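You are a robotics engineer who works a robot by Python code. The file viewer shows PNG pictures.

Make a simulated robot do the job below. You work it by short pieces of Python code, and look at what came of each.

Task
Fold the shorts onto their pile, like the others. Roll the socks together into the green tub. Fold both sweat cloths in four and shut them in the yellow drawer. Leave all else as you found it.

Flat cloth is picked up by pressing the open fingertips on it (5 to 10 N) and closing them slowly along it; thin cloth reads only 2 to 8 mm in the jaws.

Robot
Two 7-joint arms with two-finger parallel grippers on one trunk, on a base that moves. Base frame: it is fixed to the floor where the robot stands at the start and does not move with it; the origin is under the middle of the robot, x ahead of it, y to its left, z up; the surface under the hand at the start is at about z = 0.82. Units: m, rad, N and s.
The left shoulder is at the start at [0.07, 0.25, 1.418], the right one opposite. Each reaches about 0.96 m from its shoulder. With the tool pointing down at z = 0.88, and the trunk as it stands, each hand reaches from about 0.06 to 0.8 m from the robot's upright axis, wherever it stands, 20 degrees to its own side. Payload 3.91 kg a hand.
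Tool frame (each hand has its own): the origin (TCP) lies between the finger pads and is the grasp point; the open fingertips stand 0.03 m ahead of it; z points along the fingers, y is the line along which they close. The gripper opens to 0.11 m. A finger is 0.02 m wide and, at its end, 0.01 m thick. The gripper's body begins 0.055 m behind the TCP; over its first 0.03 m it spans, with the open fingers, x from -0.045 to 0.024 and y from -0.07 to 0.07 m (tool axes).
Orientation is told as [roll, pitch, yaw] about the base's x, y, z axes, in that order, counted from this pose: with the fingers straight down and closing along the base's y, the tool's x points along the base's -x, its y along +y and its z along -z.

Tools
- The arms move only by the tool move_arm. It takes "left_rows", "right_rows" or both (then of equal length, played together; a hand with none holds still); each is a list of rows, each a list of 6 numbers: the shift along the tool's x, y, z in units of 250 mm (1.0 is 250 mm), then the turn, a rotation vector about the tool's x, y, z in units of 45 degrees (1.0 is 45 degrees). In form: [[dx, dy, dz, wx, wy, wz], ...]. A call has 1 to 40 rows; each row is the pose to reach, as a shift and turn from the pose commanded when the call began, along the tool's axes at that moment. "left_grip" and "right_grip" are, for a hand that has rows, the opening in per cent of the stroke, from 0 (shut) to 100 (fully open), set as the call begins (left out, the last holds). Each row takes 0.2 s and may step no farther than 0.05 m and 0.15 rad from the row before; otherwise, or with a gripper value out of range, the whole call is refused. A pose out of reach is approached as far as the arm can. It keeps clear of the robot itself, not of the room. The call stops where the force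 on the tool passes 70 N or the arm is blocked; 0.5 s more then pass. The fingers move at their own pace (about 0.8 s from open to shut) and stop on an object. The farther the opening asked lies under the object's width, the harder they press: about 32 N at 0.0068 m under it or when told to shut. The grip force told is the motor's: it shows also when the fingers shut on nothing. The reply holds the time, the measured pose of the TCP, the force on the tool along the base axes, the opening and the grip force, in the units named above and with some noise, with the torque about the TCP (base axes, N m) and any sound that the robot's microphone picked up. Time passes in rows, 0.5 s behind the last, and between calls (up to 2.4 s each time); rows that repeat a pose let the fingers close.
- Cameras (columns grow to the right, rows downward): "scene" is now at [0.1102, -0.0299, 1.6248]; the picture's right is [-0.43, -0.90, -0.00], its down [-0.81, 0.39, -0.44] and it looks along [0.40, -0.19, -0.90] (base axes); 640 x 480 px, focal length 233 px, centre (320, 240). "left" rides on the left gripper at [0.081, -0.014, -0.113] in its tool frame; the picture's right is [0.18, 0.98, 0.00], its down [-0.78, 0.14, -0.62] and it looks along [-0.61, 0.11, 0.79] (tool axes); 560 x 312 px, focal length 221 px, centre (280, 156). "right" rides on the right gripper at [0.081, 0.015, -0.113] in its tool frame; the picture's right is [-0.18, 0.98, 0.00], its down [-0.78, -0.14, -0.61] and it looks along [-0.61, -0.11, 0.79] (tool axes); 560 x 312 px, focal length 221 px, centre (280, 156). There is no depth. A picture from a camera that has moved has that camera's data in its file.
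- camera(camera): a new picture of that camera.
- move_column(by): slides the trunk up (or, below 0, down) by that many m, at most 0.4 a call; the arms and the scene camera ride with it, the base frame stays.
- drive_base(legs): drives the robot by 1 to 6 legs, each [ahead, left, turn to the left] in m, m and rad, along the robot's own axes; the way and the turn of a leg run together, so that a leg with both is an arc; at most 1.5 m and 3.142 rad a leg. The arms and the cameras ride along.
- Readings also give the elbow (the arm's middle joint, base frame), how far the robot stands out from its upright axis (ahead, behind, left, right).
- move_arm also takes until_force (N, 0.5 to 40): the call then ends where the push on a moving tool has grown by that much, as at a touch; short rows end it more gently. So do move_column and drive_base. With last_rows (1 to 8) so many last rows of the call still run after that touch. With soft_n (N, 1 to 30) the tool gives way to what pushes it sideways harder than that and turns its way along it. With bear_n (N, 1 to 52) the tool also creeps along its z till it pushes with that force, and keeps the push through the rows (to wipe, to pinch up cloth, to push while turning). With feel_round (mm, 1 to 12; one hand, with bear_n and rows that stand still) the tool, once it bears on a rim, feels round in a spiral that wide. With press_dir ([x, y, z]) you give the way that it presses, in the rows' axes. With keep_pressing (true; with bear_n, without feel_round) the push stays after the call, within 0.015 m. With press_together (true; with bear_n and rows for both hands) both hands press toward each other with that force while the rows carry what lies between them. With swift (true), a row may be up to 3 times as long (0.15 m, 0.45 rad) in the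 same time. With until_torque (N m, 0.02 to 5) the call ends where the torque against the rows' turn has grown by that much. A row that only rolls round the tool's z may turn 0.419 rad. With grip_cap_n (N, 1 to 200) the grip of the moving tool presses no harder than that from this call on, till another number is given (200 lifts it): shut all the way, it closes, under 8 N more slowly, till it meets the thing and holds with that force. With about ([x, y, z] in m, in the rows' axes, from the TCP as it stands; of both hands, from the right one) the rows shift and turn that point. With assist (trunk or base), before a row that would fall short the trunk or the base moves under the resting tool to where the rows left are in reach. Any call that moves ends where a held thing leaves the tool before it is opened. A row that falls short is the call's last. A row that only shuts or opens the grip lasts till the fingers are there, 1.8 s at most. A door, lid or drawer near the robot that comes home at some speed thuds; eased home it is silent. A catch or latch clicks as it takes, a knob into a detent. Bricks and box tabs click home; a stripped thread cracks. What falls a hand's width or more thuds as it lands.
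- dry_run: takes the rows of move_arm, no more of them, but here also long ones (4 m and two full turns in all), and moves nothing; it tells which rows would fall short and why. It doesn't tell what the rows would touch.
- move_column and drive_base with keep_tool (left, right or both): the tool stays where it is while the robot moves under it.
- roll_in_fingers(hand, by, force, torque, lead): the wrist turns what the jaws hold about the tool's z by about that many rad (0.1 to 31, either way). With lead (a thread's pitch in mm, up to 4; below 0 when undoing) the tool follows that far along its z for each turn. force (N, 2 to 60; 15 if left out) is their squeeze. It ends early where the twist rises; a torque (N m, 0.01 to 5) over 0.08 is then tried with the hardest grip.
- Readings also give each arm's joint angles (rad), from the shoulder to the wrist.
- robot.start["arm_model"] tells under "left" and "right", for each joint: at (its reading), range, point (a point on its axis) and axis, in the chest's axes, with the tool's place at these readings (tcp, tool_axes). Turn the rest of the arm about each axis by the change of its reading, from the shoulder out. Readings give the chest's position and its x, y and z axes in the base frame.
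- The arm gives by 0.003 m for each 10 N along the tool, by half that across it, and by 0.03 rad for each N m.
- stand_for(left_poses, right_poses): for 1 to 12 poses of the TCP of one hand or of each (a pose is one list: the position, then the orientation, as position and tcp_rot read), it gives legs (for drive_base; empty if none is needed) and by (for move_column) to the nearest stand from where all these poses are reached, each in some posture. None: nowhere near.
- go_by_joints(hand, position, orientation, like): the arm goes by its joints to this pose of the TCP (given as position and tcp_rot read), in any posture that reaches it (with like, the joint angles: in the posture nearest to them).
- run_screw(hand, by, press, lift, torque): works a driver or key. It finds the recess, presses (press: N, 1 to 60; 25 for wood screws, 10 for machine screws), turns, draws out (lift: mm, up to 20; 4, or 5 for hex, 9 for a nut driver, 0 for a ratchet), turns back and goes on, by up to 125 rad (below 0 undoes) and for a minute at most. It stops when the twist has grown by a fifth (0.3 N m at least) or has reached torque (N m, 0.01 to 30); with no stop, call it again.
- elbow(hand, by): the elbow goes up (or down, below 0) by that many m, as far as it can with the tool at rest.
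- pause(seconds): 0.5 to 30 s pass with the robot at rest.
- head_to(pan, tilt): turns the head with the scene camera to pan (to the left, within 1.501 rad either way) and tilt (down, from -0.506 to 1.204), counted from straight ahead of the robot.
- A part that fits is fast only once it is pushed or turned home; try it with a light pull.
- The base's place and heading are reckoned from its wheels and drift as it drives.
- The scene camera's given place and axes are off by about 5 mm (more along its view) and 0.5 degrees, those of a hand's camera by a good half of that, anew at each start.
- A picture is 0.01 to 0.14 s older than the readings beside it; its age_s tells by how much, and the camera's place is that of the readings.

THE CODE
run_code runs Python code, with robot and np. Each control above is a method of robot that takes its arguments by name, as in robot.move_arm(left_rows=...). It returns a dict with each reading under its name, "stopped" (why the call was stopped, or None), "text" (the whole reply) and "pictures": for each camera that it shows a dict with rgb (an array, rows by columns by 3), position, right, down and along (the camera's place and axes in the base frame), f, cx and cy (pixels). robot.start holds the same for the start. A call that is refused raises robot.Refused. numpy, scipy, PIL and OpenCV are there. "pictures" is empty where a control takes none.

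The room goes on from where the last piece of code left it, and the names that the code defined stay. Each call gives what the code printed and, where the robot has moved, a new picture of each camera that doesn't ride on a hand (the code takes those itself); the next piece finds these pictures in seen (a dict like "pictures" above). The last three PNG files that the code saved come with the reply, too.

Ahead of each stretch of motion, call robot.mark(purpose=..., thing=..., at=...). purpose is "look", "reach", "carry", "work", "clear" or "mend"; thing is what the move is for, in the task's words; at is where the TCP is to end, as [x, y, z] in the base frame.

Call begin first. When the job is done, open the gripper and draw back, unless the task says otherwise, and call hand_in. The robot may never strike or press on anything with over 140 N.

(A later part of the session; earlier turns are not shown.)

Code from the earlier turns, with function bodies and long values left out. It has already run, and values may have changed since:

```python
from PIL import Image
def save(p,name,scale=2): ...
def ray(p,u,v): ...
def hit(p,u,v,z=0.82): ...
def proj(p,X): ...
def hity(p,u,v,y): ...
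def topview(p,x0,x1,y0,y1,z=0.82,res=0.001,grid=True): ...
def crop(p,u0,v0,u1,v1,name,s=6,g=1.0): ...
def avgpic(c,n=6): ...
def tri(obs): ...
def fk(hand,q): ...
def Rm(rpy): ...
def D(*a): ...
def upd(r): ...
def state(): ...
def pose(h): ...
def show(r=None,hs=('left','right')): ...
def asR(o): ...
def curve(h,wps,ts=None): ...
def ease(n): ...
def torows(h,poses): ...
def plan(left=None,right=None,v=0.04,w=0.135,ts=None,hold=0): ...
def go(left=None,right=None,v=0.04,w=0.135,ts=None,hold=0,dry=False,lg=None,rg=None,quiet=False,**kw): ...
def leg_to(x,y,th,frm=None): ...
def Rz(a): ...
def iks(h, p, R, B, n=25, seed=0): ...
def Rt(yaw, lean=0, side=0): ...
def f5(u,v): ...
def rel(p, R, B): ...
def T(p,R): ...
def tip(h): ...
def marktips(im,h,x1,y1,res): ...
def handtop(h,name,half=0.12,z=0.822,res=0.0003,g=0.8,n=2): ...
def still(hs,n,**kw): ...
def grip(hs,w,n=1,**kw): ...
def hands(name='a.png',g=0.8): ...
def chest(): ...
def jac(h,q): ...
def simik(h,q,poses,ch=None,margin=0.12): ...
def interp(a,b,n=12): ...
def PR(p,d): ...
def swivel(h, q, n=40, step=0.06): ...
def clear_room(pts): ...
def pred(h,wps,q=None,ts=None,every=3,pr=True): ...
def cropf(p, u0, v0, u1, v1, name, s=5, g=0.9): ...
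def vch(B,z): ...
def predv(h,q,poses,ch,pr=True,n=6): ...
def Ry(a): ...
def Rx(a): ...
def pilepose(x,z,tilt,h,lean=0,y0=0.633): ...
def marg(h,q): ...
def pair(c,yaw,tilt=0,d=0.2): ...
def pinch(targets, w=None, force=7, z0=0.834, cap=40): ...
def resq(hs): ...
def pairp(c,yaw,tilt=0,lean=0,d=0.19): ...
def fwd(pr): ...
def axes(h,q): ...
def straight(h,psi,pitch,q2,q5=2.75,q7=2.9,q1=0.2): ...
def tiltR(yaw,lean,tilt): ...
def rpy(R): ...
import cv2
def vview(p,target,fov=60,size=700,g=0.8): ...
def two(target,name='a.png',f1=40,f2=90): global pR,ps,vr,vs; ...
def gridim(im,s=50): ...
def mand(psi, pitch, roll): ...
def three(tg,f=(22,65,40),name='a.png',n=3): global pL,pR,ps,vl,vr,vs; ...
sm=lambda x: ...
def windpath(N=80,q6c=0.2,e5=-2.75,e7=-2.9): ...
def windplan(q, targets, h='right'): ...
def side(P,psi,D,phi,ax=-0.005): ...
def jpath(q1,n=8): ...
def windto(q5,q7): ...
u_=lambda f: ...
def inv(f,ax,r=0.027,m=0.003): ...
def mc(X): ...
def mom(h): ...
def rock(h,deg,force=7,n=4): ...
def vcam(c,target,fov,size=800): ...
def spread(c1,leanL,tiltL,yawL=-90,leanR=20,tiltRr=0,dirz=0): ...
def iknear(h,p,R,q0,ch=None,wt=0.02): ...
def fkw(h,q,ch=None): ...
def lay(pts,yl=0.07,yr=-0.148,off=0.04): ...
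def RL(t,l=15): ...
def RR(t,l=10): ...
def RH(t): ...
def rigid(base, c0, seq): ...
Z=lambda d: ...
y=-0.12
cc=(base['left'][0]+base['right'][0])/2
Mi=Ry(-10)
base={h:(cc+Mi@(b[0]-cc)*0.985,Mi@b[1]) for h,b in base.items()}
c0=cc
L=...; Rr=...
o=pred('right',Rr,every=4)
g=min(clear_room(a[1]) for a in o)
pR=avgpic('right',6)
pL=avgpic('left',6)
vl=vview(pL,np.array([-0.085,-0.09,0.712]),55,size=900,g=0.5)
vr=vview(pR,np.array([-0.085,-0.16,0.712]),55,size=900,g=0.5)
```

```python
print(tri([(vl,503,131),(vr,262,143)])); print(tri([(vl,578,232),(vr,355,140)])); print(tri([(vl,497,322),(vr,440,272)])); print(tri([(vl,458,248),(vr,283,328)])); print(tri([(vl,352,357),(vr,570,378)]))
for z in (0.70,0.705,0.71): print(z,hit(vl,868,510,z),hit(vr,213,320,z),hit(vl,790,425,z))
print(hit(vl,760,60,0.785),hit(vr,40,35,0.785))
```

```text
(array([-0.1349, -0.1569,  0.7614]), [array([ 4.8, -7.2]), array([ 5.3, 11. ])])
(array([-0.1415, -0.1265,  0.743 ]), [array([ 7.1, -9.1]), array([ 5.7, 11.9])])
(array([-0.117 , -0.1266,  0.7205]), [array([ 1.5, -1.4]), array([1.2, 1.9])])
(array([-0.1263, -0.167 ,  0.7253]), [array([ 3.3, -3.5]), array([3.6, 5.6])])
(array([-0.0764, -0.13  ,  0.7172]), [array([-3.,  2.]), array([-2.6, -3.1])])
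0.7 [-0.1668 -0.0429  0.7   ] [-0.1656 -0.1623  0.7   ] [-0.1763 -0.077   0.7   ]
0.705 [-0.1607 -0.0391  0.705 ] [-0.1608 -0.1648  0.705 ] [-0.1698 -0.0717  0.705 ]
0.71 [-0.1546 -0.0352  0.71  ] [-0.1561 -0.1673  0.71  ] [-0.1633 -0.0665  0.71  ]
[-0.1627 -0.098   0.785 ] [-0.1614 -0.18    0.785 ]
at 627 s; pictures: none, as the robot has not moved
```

```python
L,Rr=rigid(base,c0,[((-0.022,y,0.723),Ry(9)),((0.0,y,0.722),Ry(-3))])
r=go(left=L,right=Rr,v=0.012)
pR=avgpic('right',6); pL=avgpic('left',6); ps=avgpic('scene',4)
vl=vview(pL,np.array([-0.05,-0.09,0.712]),55,size=900,g=0.5); vr=vview(pR,np.array([-0.05,-0.16,0.712]),55,size=900,g=0.5)
Image.fromarray(np.hstack([gridim(vl['rgb']),gridim(vr['rgb'])])).save('a.png'); print(tip('left'),tip('right'))
```

```text
t 628.0 stopped None base [-0.439, 0.0263, -0.003] chest z 1.4326 out [0.492, 0.29, 0.353, 0.508]
  left [-0.0004, -0.067, 0.7527] [  3.  -22.2 -93. ] F [-1.1, -0.4, 0.0] w 0.0034 gf 4.4 elb [-0.1941, 0.2931, 1.0715] q [0.424, 0.098, -1.218, 1.124, 0.679, -0.881, -0.702]
  right [-0.0041, -0.1642, 0.7496] [-3.4 -0.2 88.5] F [-0.9, 1.3, 0.2] w 0.0016 gf 31.9 elb [-0.2659, -0.3977, 1.0885] q [0.262, 0.478, -0.983, 1.428, 0.468, -1.173, -0.745]
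  ["left joints allow a turn about the tool's z of: [3.142, -2.269]", "right joints allow a turn about the tool's z of: [3.316, -3.142]", 'stops so far: 5']
[ 0.0006 -0.0784  0.725 ] [-0.0023 -0.1641  0.7197]
at 628 s; pictures: scene, a.png
```

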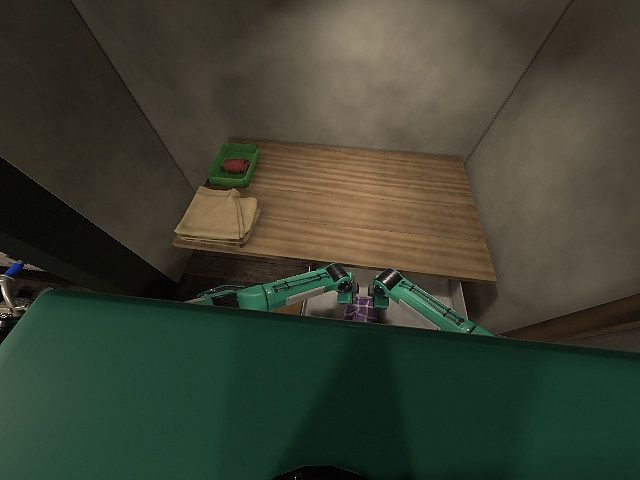

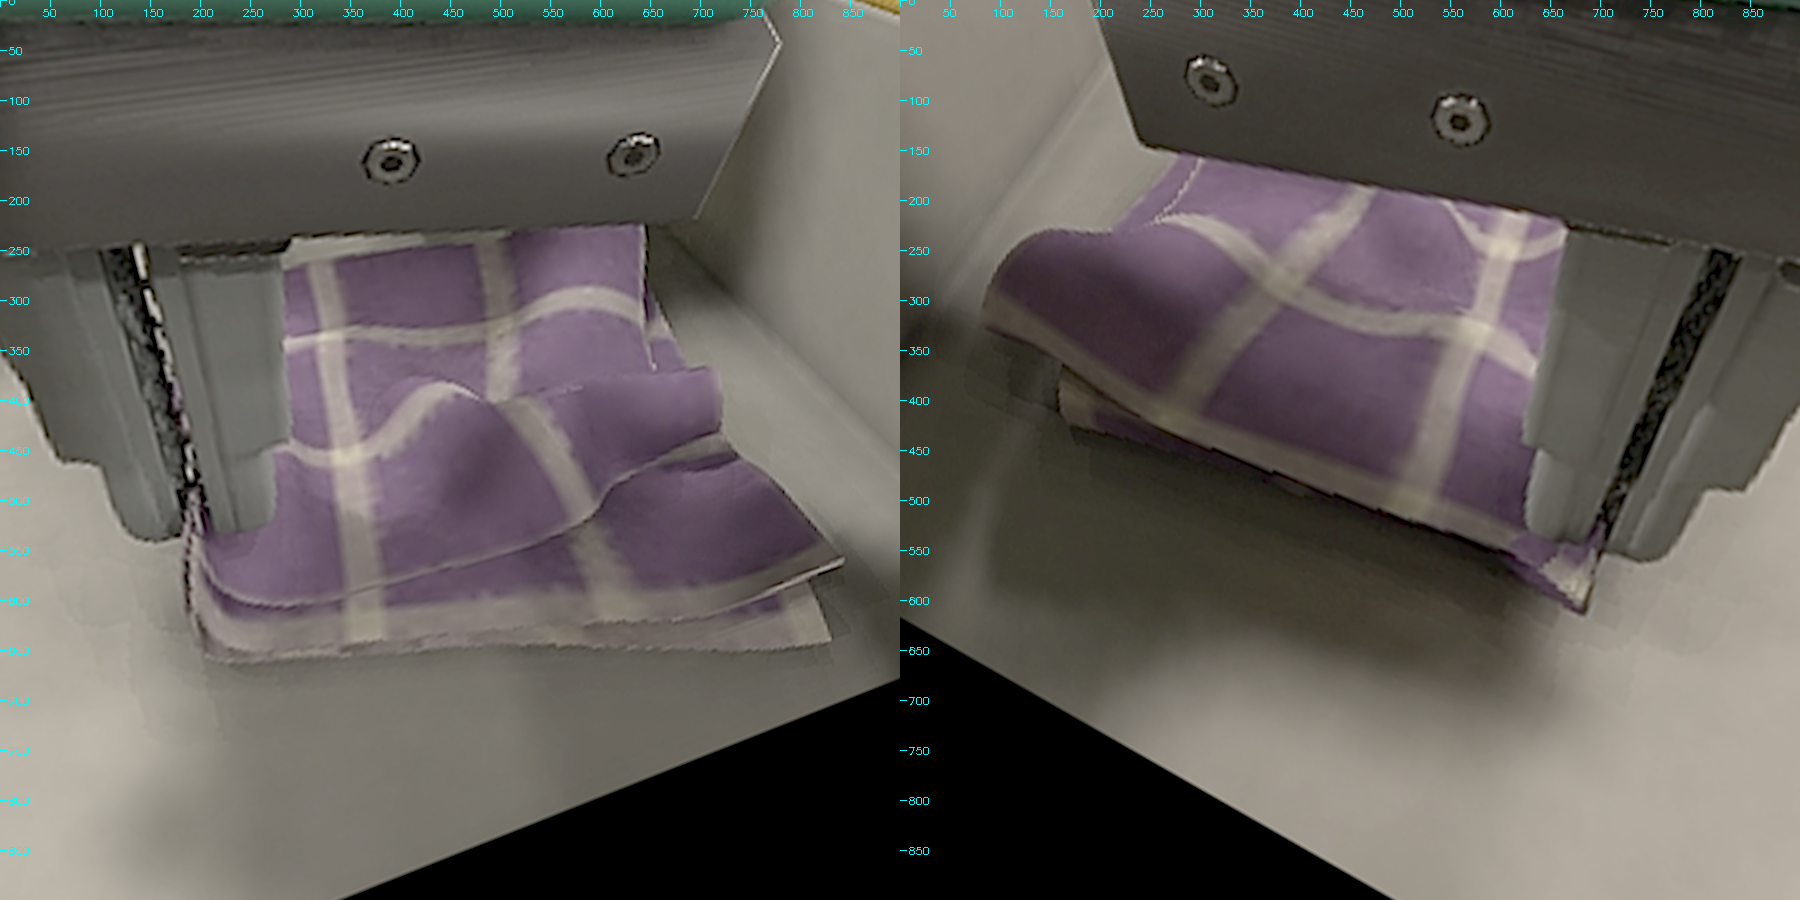

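```python
robot.mark(purpose='clear',thing='purple sweat cloth',at=[0.0,-0.19,0.88])
r=grip(('left','right'),0.04,n=3,grip_cap_n=200); show(r,['left','right'])
tl,tr=tip('left'),tip('right'); Rl,Rr_=pose('left')[1],pose('right')[1]
L=[T(tl+[0.002,0.004,0.03],Rl),T(tl+[-0.01,0.03,0.09],Rl),T(tl+[-0.04,0.06,0.14],Rl)]
Rr=[T(tr+[0.002,-0.002,0.03],Rr_),T(tr+[-0.01,-0.012,0.09],Rr_),T(tr+[-0.04,-0.03,0.14],Rr_)]
o=pred('right',Rr,every=9)
r=go(left=L,right=Rr,v=0.03)
pR=avgpic('right',6); pL=avgpic('left',6); ps=avgpic('scene',4)
vl=vview(pL,np.array([-0.05,-0.10,0.712]),36,size=900,g=0.55); vr=vview(pR,np.array([-0.05,-0.10,0.712]),36,size=900,g=0.55)
Image.fromarray(np.hstack([gridim(vl['rgb']),gridim(vr['rgb'])])).save('a.png')
ims=[topview(p,-0.15,0.05,-0.21,-0.01,z=0.712,res=0.00035) for p in (ps,pL,pR)]
Image.fromarray((255*(np.hstack([np.array(i) for i in ims])/255.)**0.7).astype(np.uint8)).save('b.png')
```

```text
t 629.3 stopped None base [-0.439, 0.0263, -0.003] chest z 1.4326 out [0.492, 0.29, 0.353, 0.508]
  left [-0.0004, -0.0667, 0.7525] [  2.9 -22.1 -93. ] F [0.5, -0.1, -0.9] w 0.0403 gf 0.1 elb [-0.1941, 0.2931, 1.0715] q [0.424, 0.098, -1.216, 1.124, 0.679, -0.883, -0.702]
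  right [-0.0019, -0.1639, 0.7508] [-3.3 -0.2 88.5] F [-0.1, 0.2, 0.6] w 0.04 gf 0.1 elb [-0.2659, -0.3979, 1.0867] q [0.264, 0.478, -0.981, 1.426, 0.471, -1.173, -0.749]
  ["left joints allow a turn about the tool's z of: [3.142, -2.269]", "right joints allow a turn about the tool's z of: [3.316, -3.142]", 'stops so far: 5']
   right [-0.    -0.165  0.767] q [ 0.27  0.5  -0.97  1.47  0.48 -1.21 -0.74] elb [-0.26 -0.4   1.09] gap 0.149 err 0.000 0.000
   right [-0.042 -0.194  0.891] q [ 0.22  0.71 -0.91  1.93  0.55 -1.45 -0.64] elb [-0.29 -0.48  1.13] gap 0.079 err 0.000 0.000
t 631.2 stopped None base [-0.439, 0.0263, -0.003] chest z 1.4326 out [0.452, 0.29, 0.453, 0.584]
  left [-0.04, -0.0053, 0.8909] [  2.9 -22.1 -93. ] F [0.5, 0.1, -0.8] w 0.0403 gf 0.0 elb [-0.2105, 0.4014, 1.0875] q [0.4, 0.372, -1.175, 1.745, 0.644, -1.196, -0.49]
  right [-0.0417, -0.194, 0.8905] [-3.3 -0.2 88.5] F [-0.6, 0.3, -0.8] w 0.04 gf 0.0 elb [-0.2899, -0.4752, 1.1309] q [0.218, 0.712, -0.909, 1.929, 0.553, -1.445, -0.632]
  ["left joints allow a turn about the tool's z of: [3.84, -2.793]", "right joints allow a turn about the tool's z of: [3.491, -3.316]", 'stops so far: 5']
at 631 s; pictures: scene, a.png, b.png
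```

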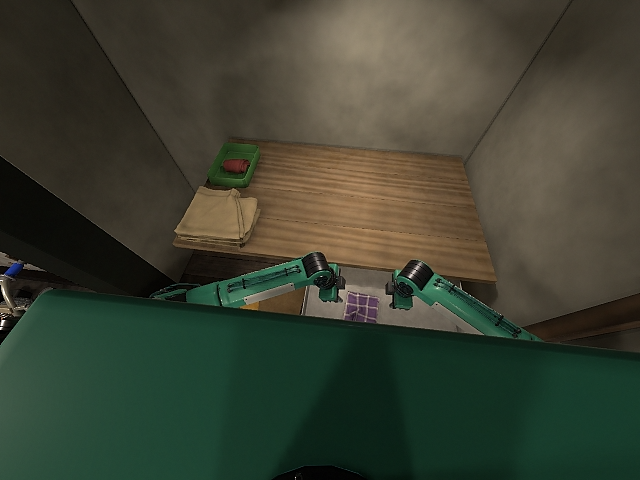

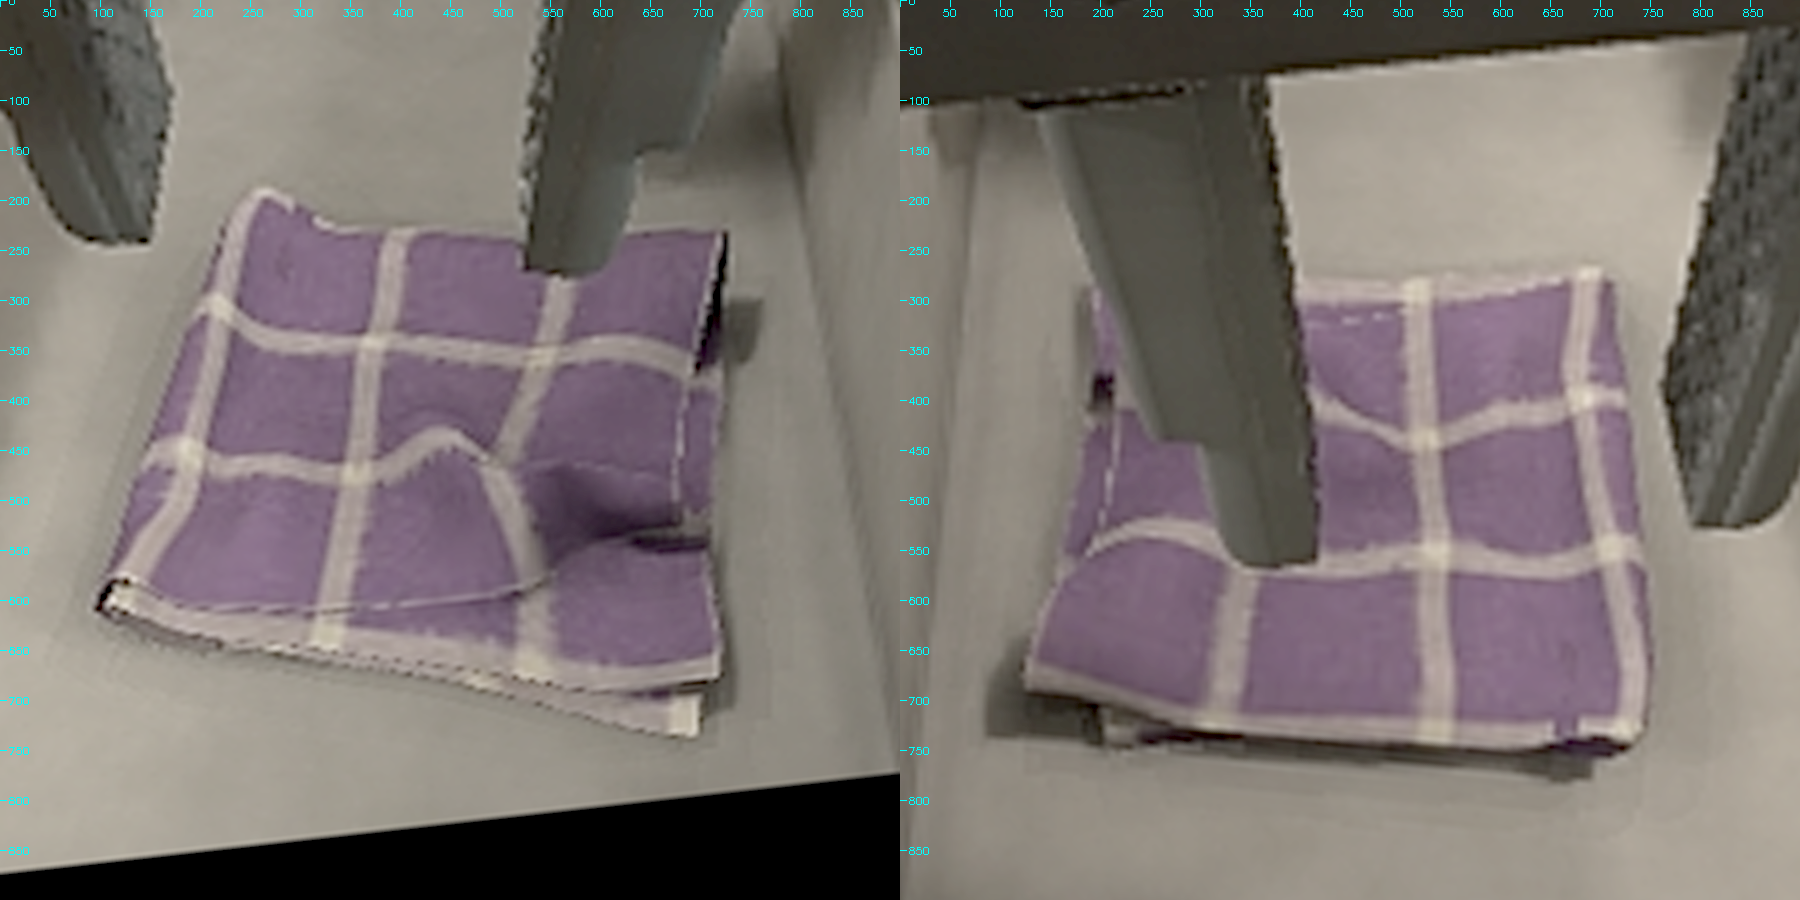

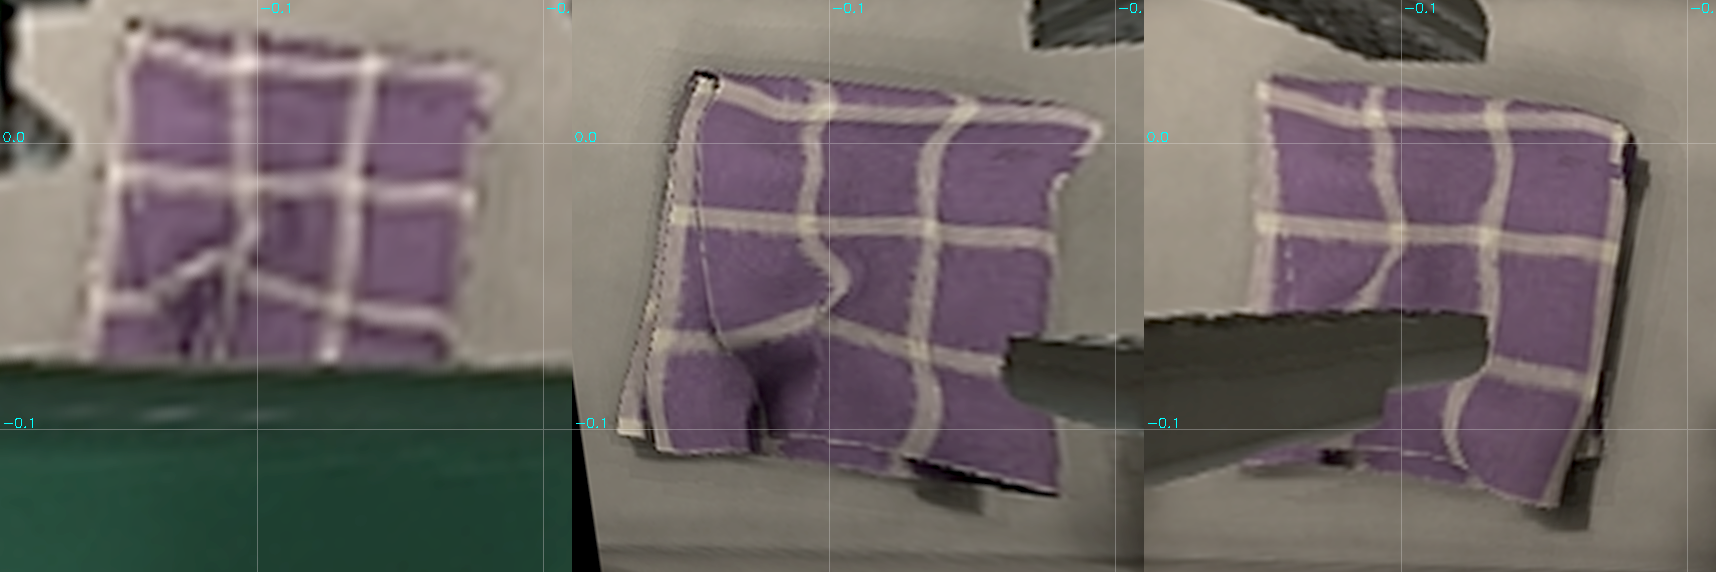

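```python
robot.mark(purpose='look',thing='second sweat cloth',at=list(pose('left')[0]))
r=upd(robot.head_to(pan=1.45,tilt=0.85))
ps=avgpic('scene',8); print(ps['position'],ps['along'])
Image.fromarray((255*(ps['rgb']/255.)**0.75).astype(np.uint8)).resize((1280,960),Image.BICUBIC).save('a.png')
vs=vview(ps,np.array([-0.55,0.70,0.68]),34,size=1000,g=0.7); Image.fromarray(gridim(vs['rgb'])).save('b.png')
```

```text
[-0.3727  0.1027  1.6591] [ 0.0815  0.6542 -0.7519]
at 633 s; pictures: scene, a.png, b.png
```

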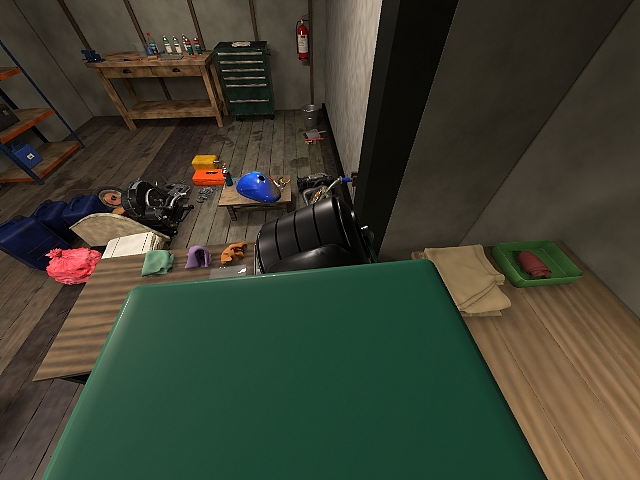

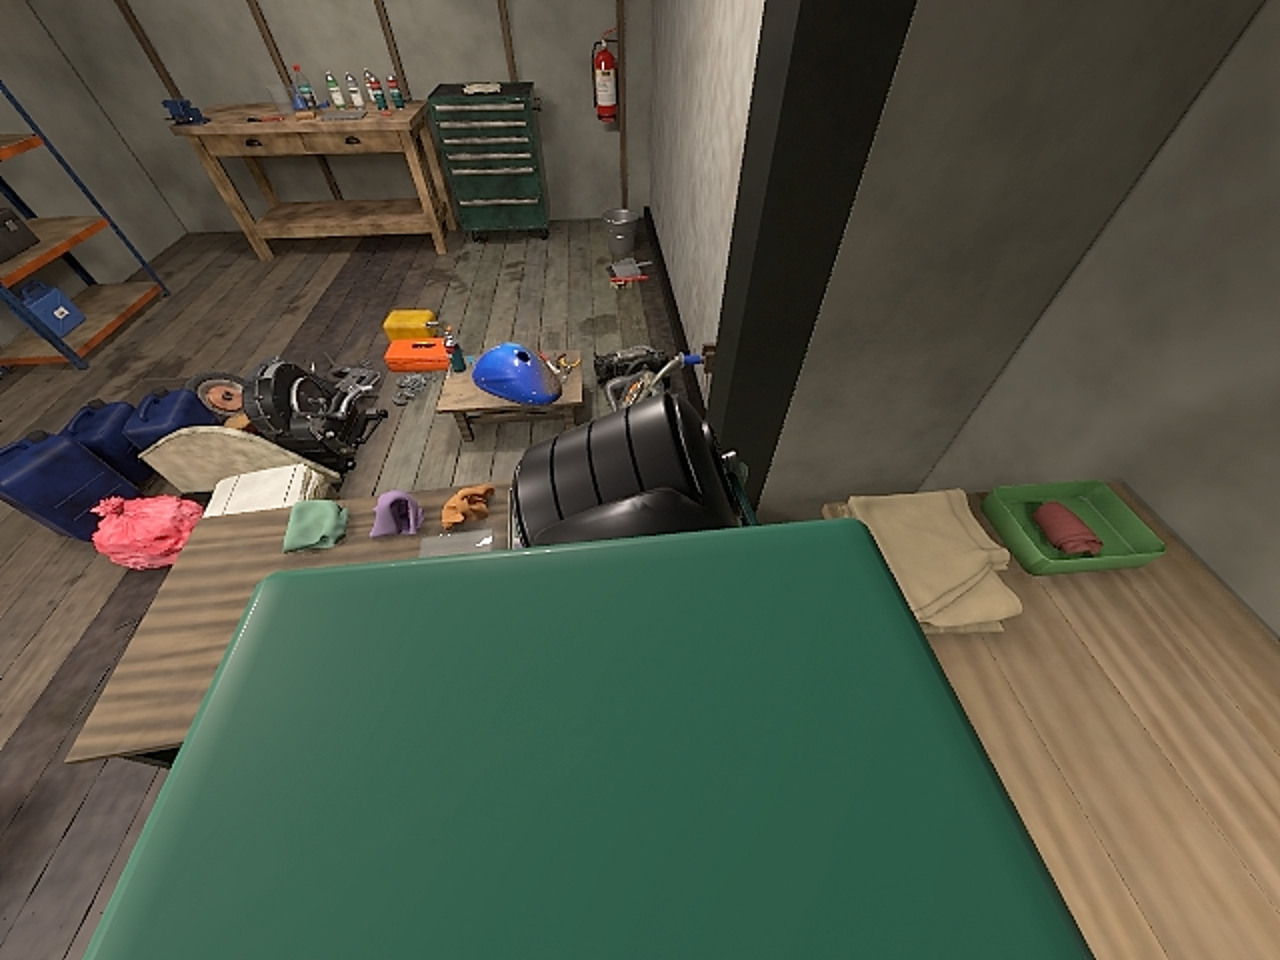

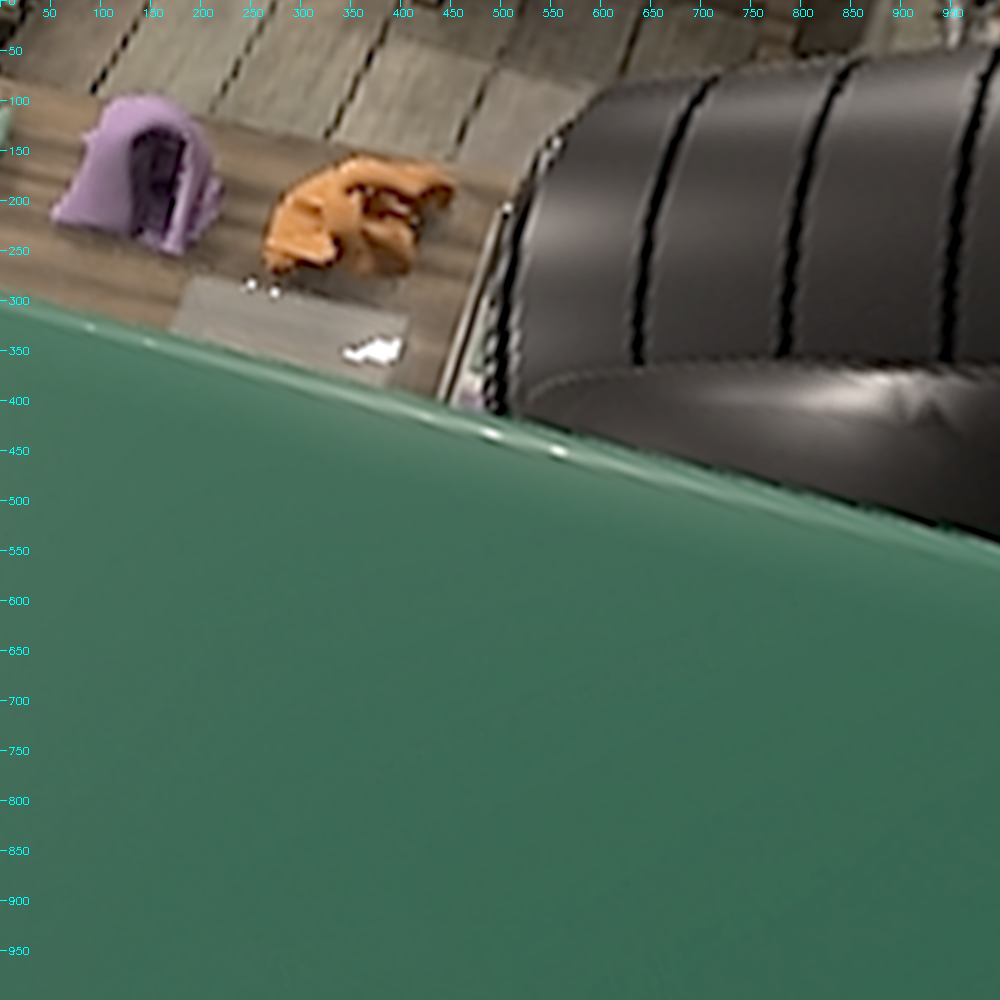

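```python
pR=avgpic('right',6); pL=avgpic('left',6)
Image.fromarray(np.hstack([cv2.resize((255*(p['rgb']/255.)**0.7).astype(np.uint8),None,fx=1.7,fy=1.7,interpolation=cv2.INTER_CUBIC) for p in (pL,pR)])).save('a.png')
import os; print(sorted(os.listdir('.'))[:80])
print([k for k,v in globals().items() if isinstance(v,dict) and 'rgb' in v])
```

```text
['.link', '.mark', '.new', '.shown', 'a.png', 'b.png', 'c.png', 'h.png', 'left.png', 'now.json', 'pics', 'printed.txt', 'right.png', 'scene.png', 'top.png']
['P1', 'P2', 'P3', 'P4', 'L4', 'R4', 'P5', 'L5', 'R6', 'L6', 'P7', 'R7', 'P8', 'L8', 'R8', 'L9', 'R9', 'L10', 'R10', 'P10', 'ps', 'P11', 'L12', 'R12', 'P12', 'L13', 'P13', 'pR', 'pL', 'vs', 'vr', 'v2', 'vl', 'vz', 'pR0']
at 633 s; pictures: a.png
```

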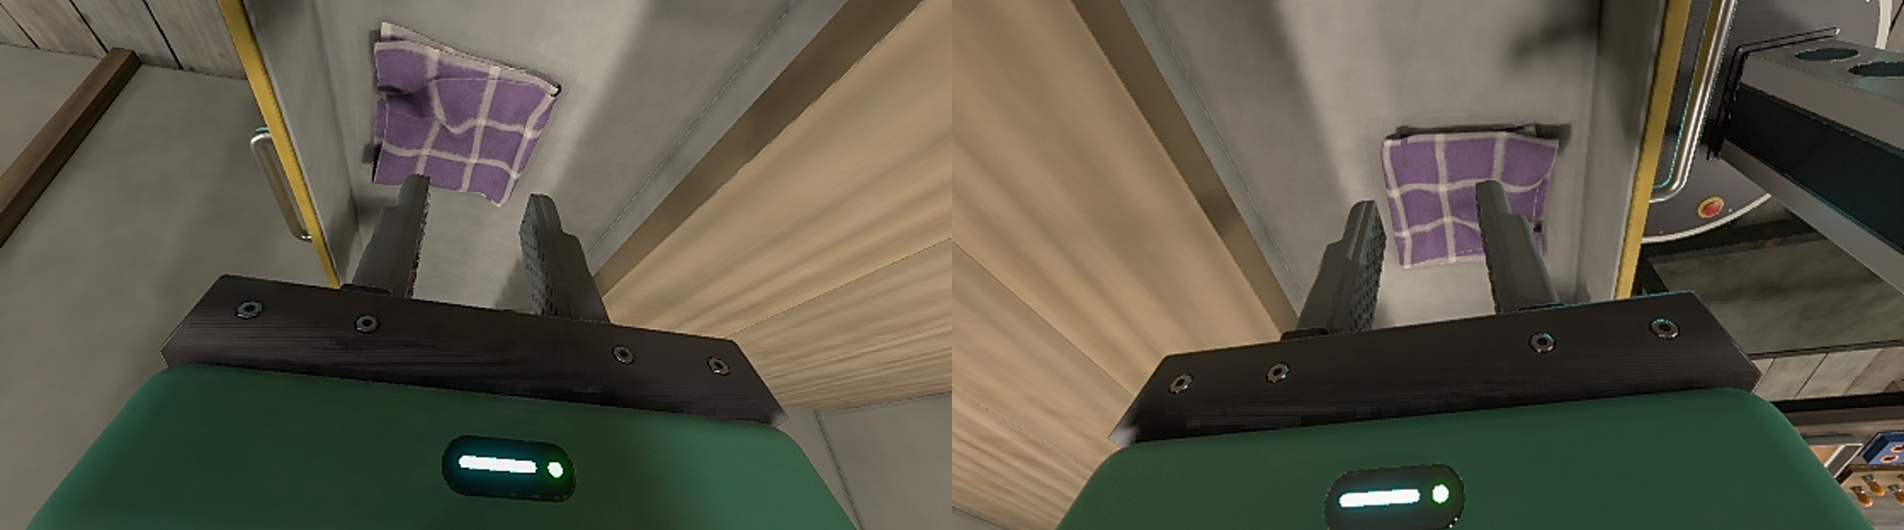

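```python
names=['P1','P2','P3','P4','P5','P7','P8','P10','P11','P12','P13']
st=robot.start['pictures']['scene']
ims=[st['rgb']]+[globals()[n]['rgb'] for n in names]
for n in names: print(n,np.round(globals()[n]['position'],2),np.round(globals()[n]['along'],2))
g=lambda a:(255*(a/255.)**0.75).astype(np.uint8)
Image.fromarray(np.vstack([np.hstack([g(i) for i in ims[0:3]]),np.hstack([g(i) for i in ims[3:6]])])).save('a.png')
Image.fromarray(np.vstack([np.hstack([g(i) for i in ims[6:9]]),np.hstack([g(i) for i in ims[9:12]])])).save('b.png')
```

```text
P1 [0.1  0.06 1.64] [ 0.41  0.52 -0.75]
P2 [ 0.06 -0.09  1.67] [ 0.06 -0.82 -0.57]
P3 [-0.28  0.14  1.71] [ 0.58  0.   -0.81]
P4 [-0.26  0.16  1.71] [ 0.58 -0.03 -0.81]
P5 [-0.32  0.24  1.71] [ 0.08  0.58 -0.81]
P7 [-0.16 -0.01  1.7 ] [ 0.52 -0.13 -0.84]
P8 [-0.02 -0.06  1.58] [ 0.49 -0.22 -0.84]
P10 [-0.02 -0.06  1.58] [ 0.49 -0.22 -0.84]
P11 [0.02 0.07 1.64] [ 0.34  0.42 -0.84]
P12 [0.02 0.07 1.64] [ 0.34  0.42 -0.84]
P13 [0.02 0.07 1.65] [ 0.32  0.44 -0.84]
at 633 s; pictures: a.png, b.png
```

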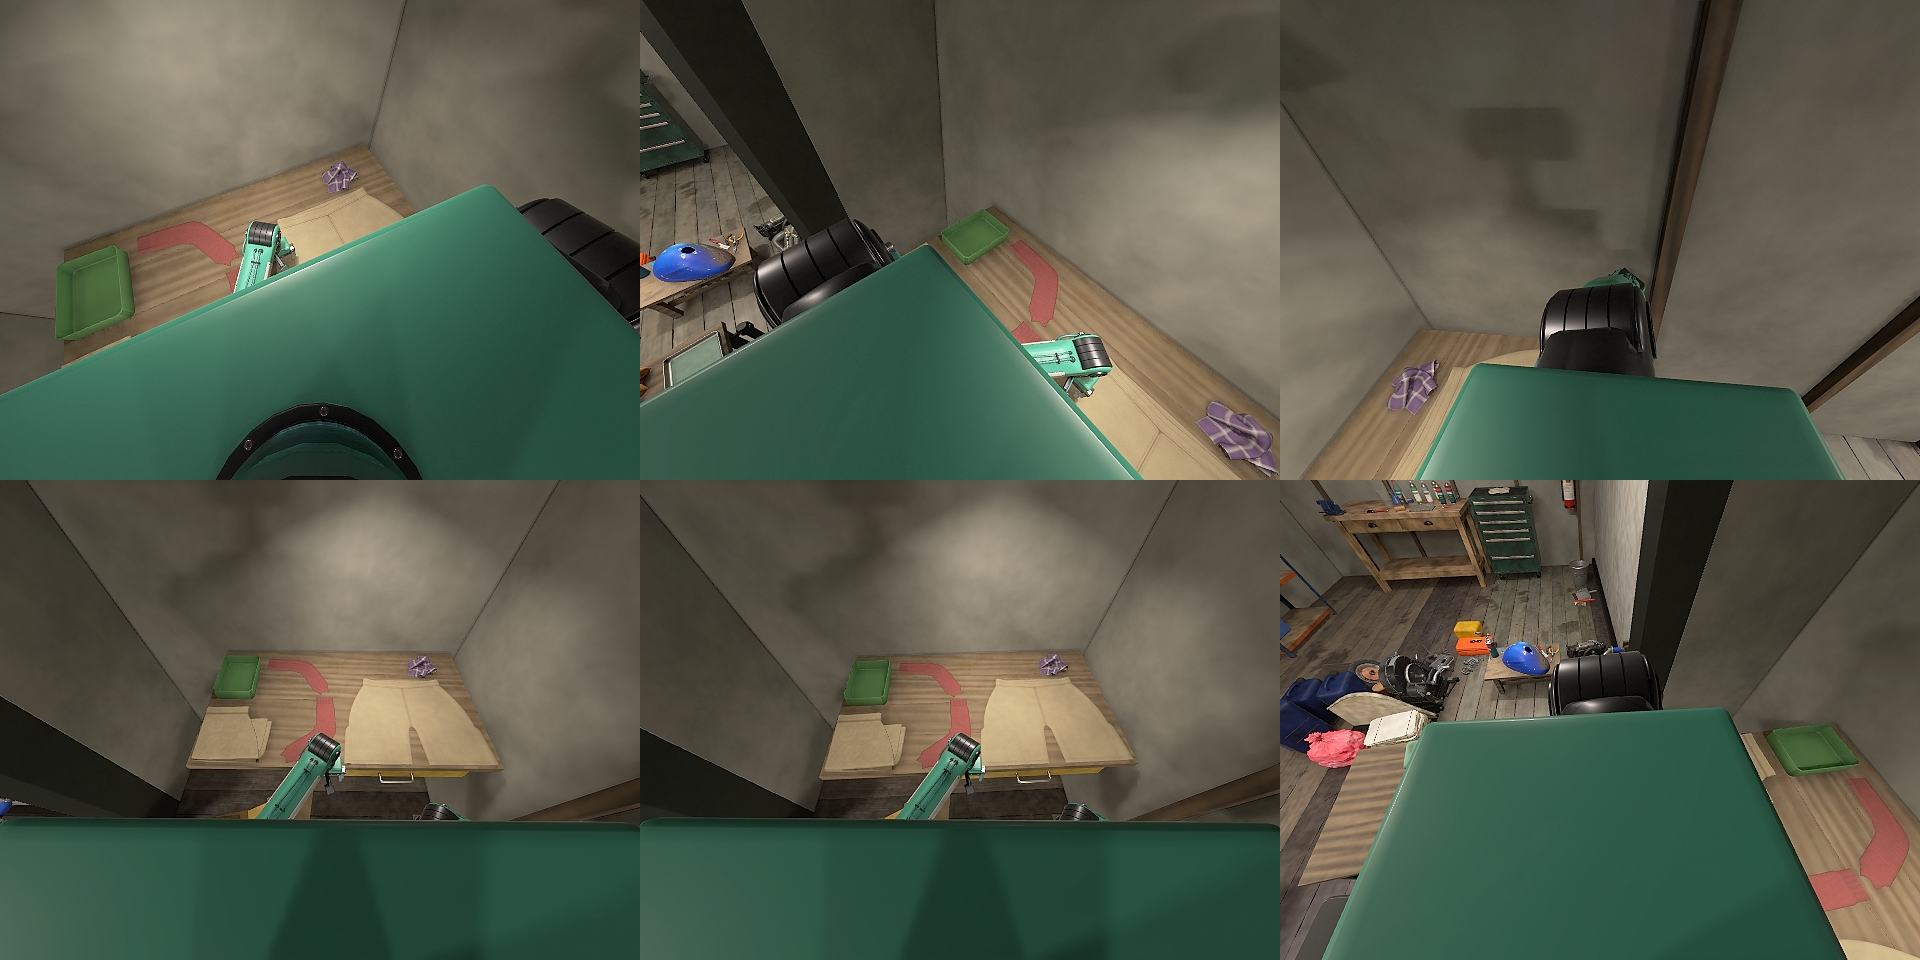

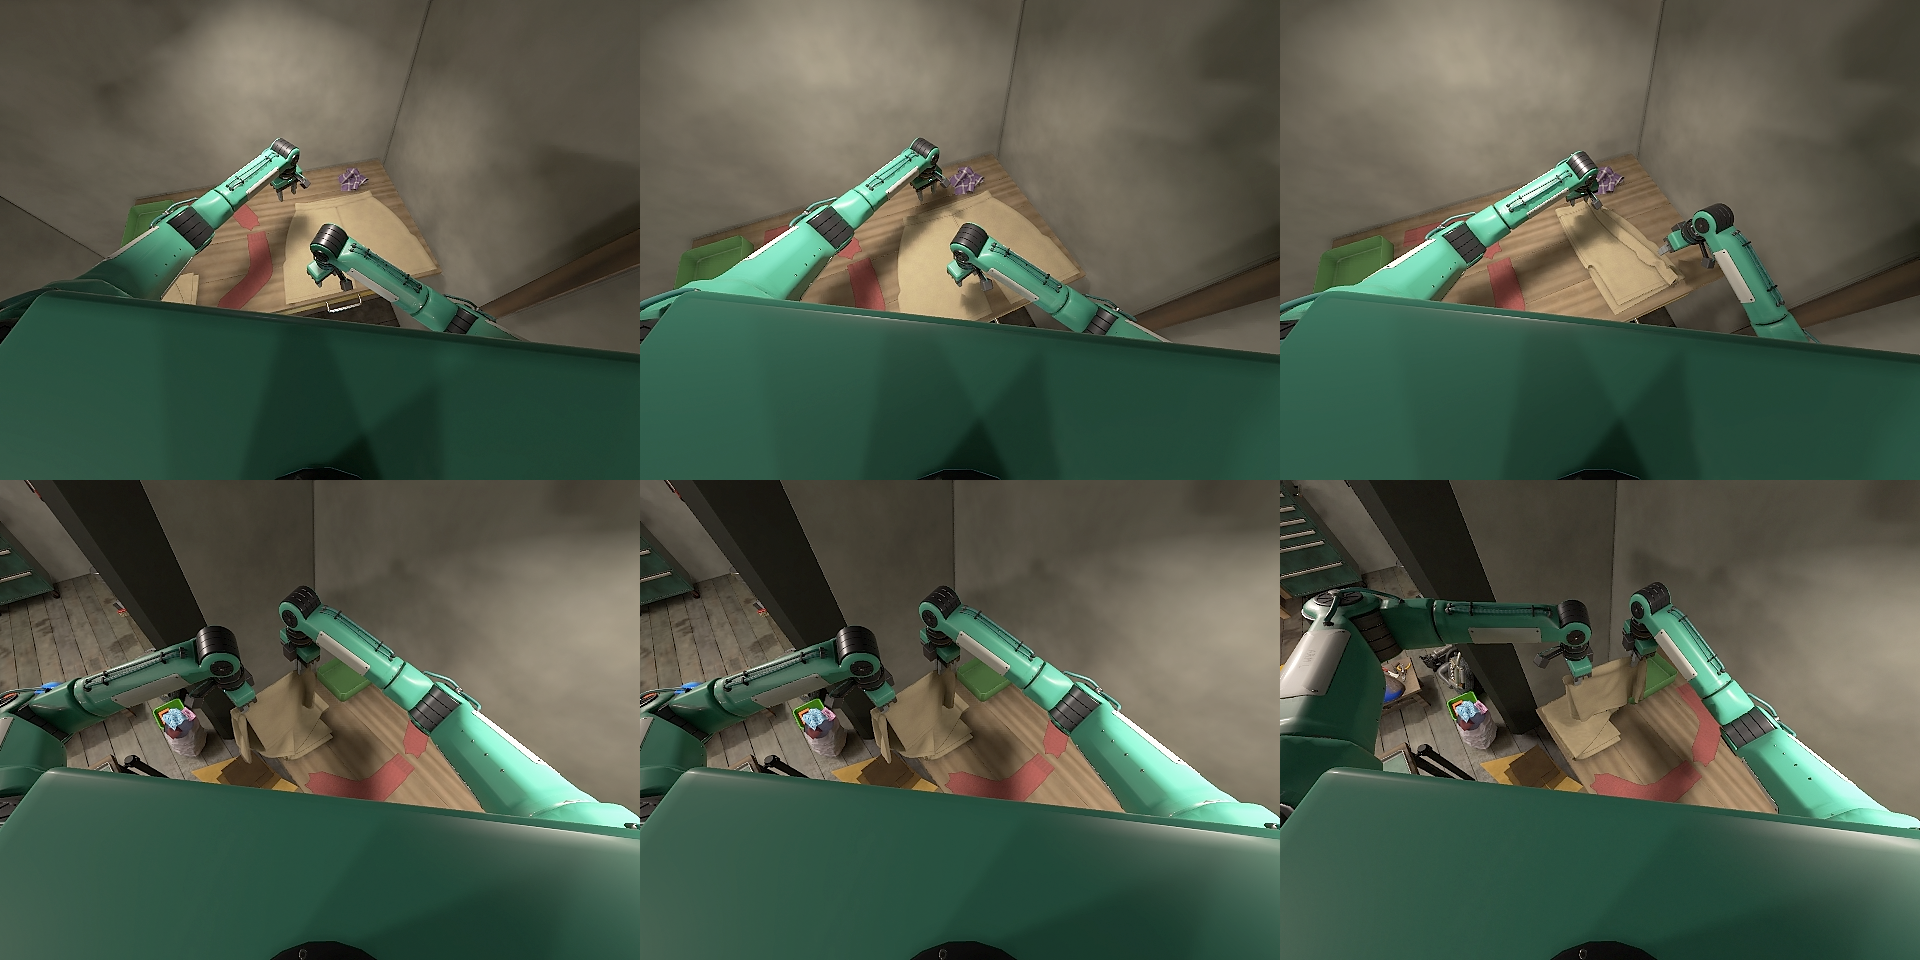

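```python
robot.mark(purpose='reach',thing='second sweat cloth on the side table',at=[-0.53,0.685,0.75])
r=upd(robot.drive_base(legs=[leg_to(-0.47,0.05,1.55)])); show(r,['left','right'])
r=upd(robot.head_to(pan=0.1,tilt=1.0))
ps=avgpic('scene',8); pR=avgpic('right',4); pL=avgpic('left',4)
Image.fromarray((255*(ps['rgb']/255.)**0.75).astype(np.uint8)).resize((1280,960),Image.BICUBIC).save('a.png')
vs=vview(ps,np.array([-0.55,0.70,0.68]),30,size=1000,g=0.7); Image.fromarray(gridim(vs['rgb'])).save('b.png')
```

```text
t 637.3 stopped None base [-0.4667, 0.051, 1.557] chest z 1.4341 out [0.451, 0.29, 0.453, 0.584]
  left [-0.4374, 0.4452, 0.8895] [  2.9 -22.2  -3.4] F [0.7, 0.8, -0.6] w 0.0403 gf 0.1 elb [-0.846, 0.2783, 1.0896] q [0.4, 0.372, -1.175, 1.745, 0.644, -1.196, -0.49]
  right [-0.249, 0.4407, 0.8911] [ -3.3  -0.1 178.1] F [0.0, -0.7, 0.5] w 0.04 gf 0.1 elb [0.0302, 0.1926, 1.1291] q [0.218, 0.71, -0.911, 1.93, 0.553, -1.447, -0.632]
  ['stops so far: 5']
at 639 s; pictures: scene, a.png, b.png
```

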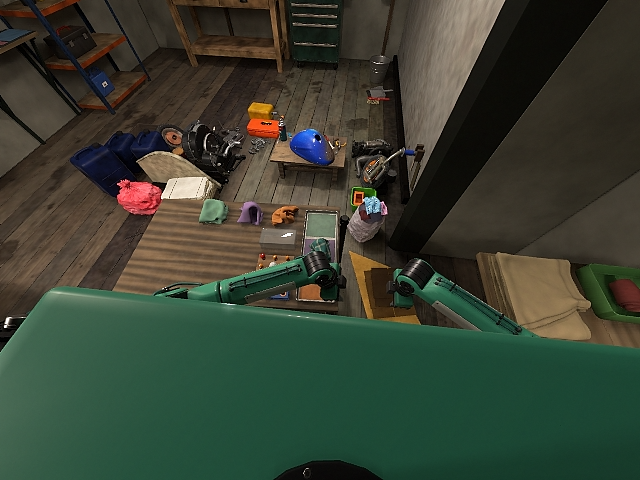

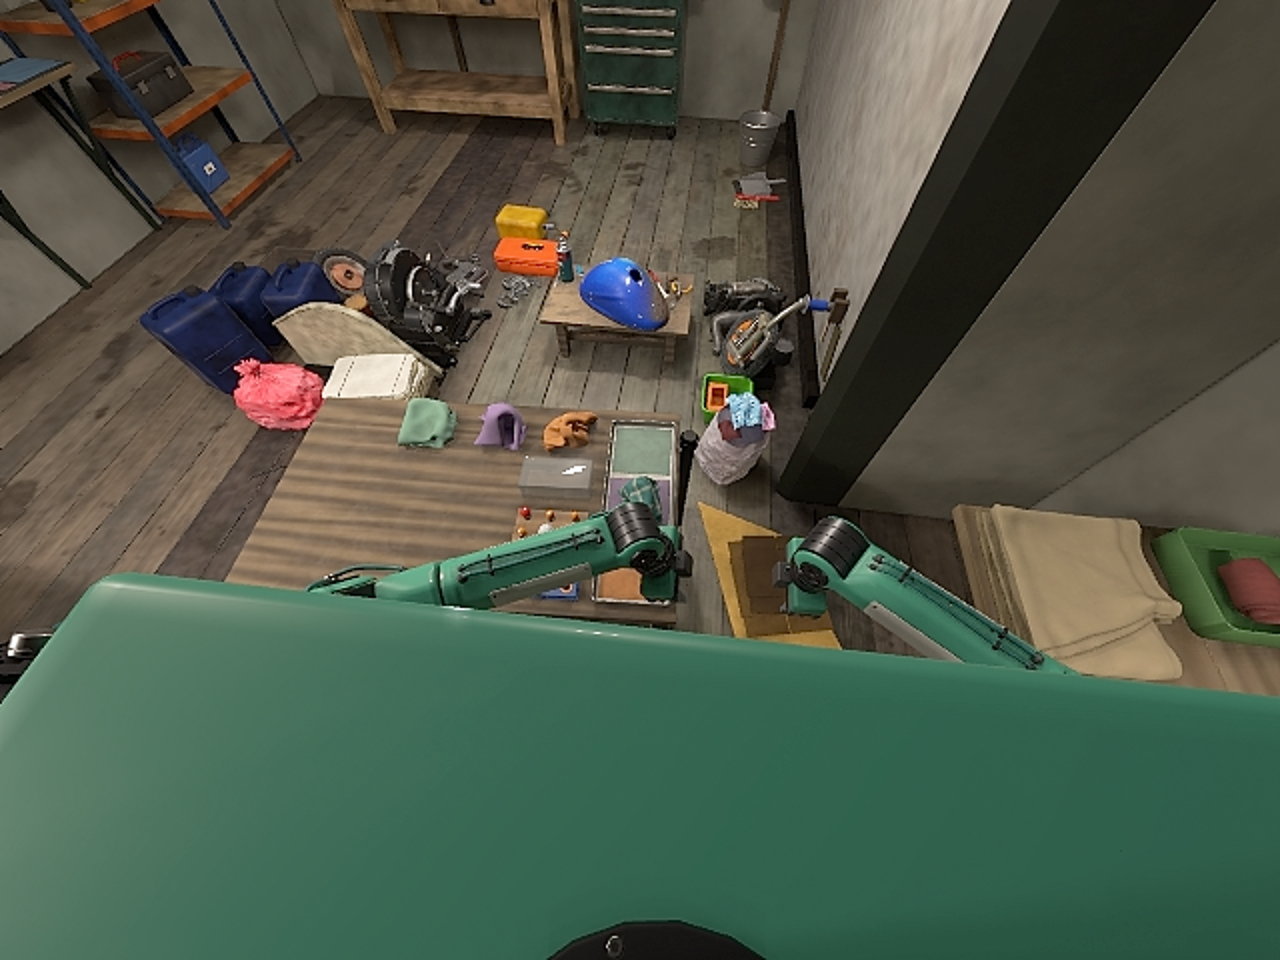

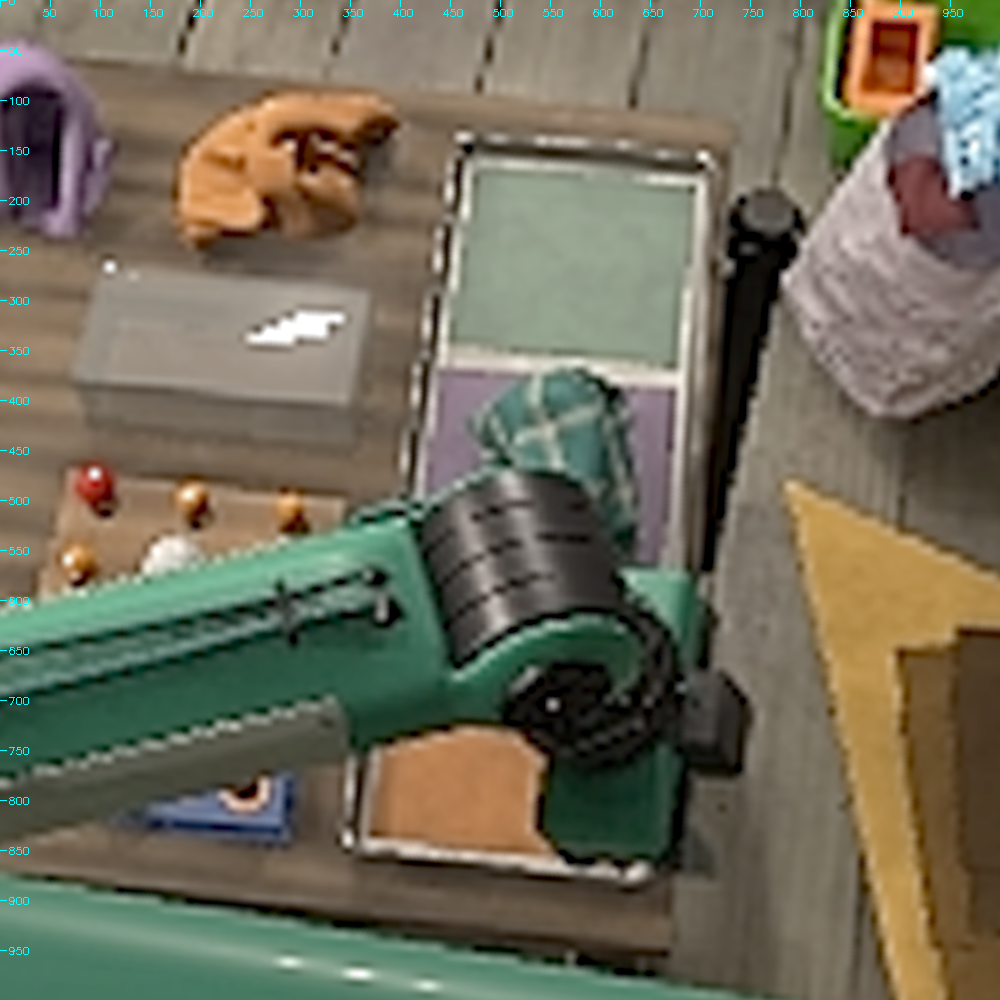

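```python
Image.fromarray(np.hstack([cv2.resize((255*(p['rgb']/255.)**0.7).astype(np.uint8),None,fx=1.7,fy=1.7,interpolation=cv2.INTER_CUBIC) for p in (pL,pR)])).save('a.png')
vr=vview(pR,np.array([-0.50,0.70,0.70]),30,size=900,g=0.7); vl=vview(pL,np.array([-0.50,0.70,0.70]),40,size=900,g=0.7); Image.fromarray(np.hstack([gridim(vl['rgb']),gridim(vr['rgb'])])).save('b.png')
```

```text
at 639 s; pictures: a.png, b.png
```

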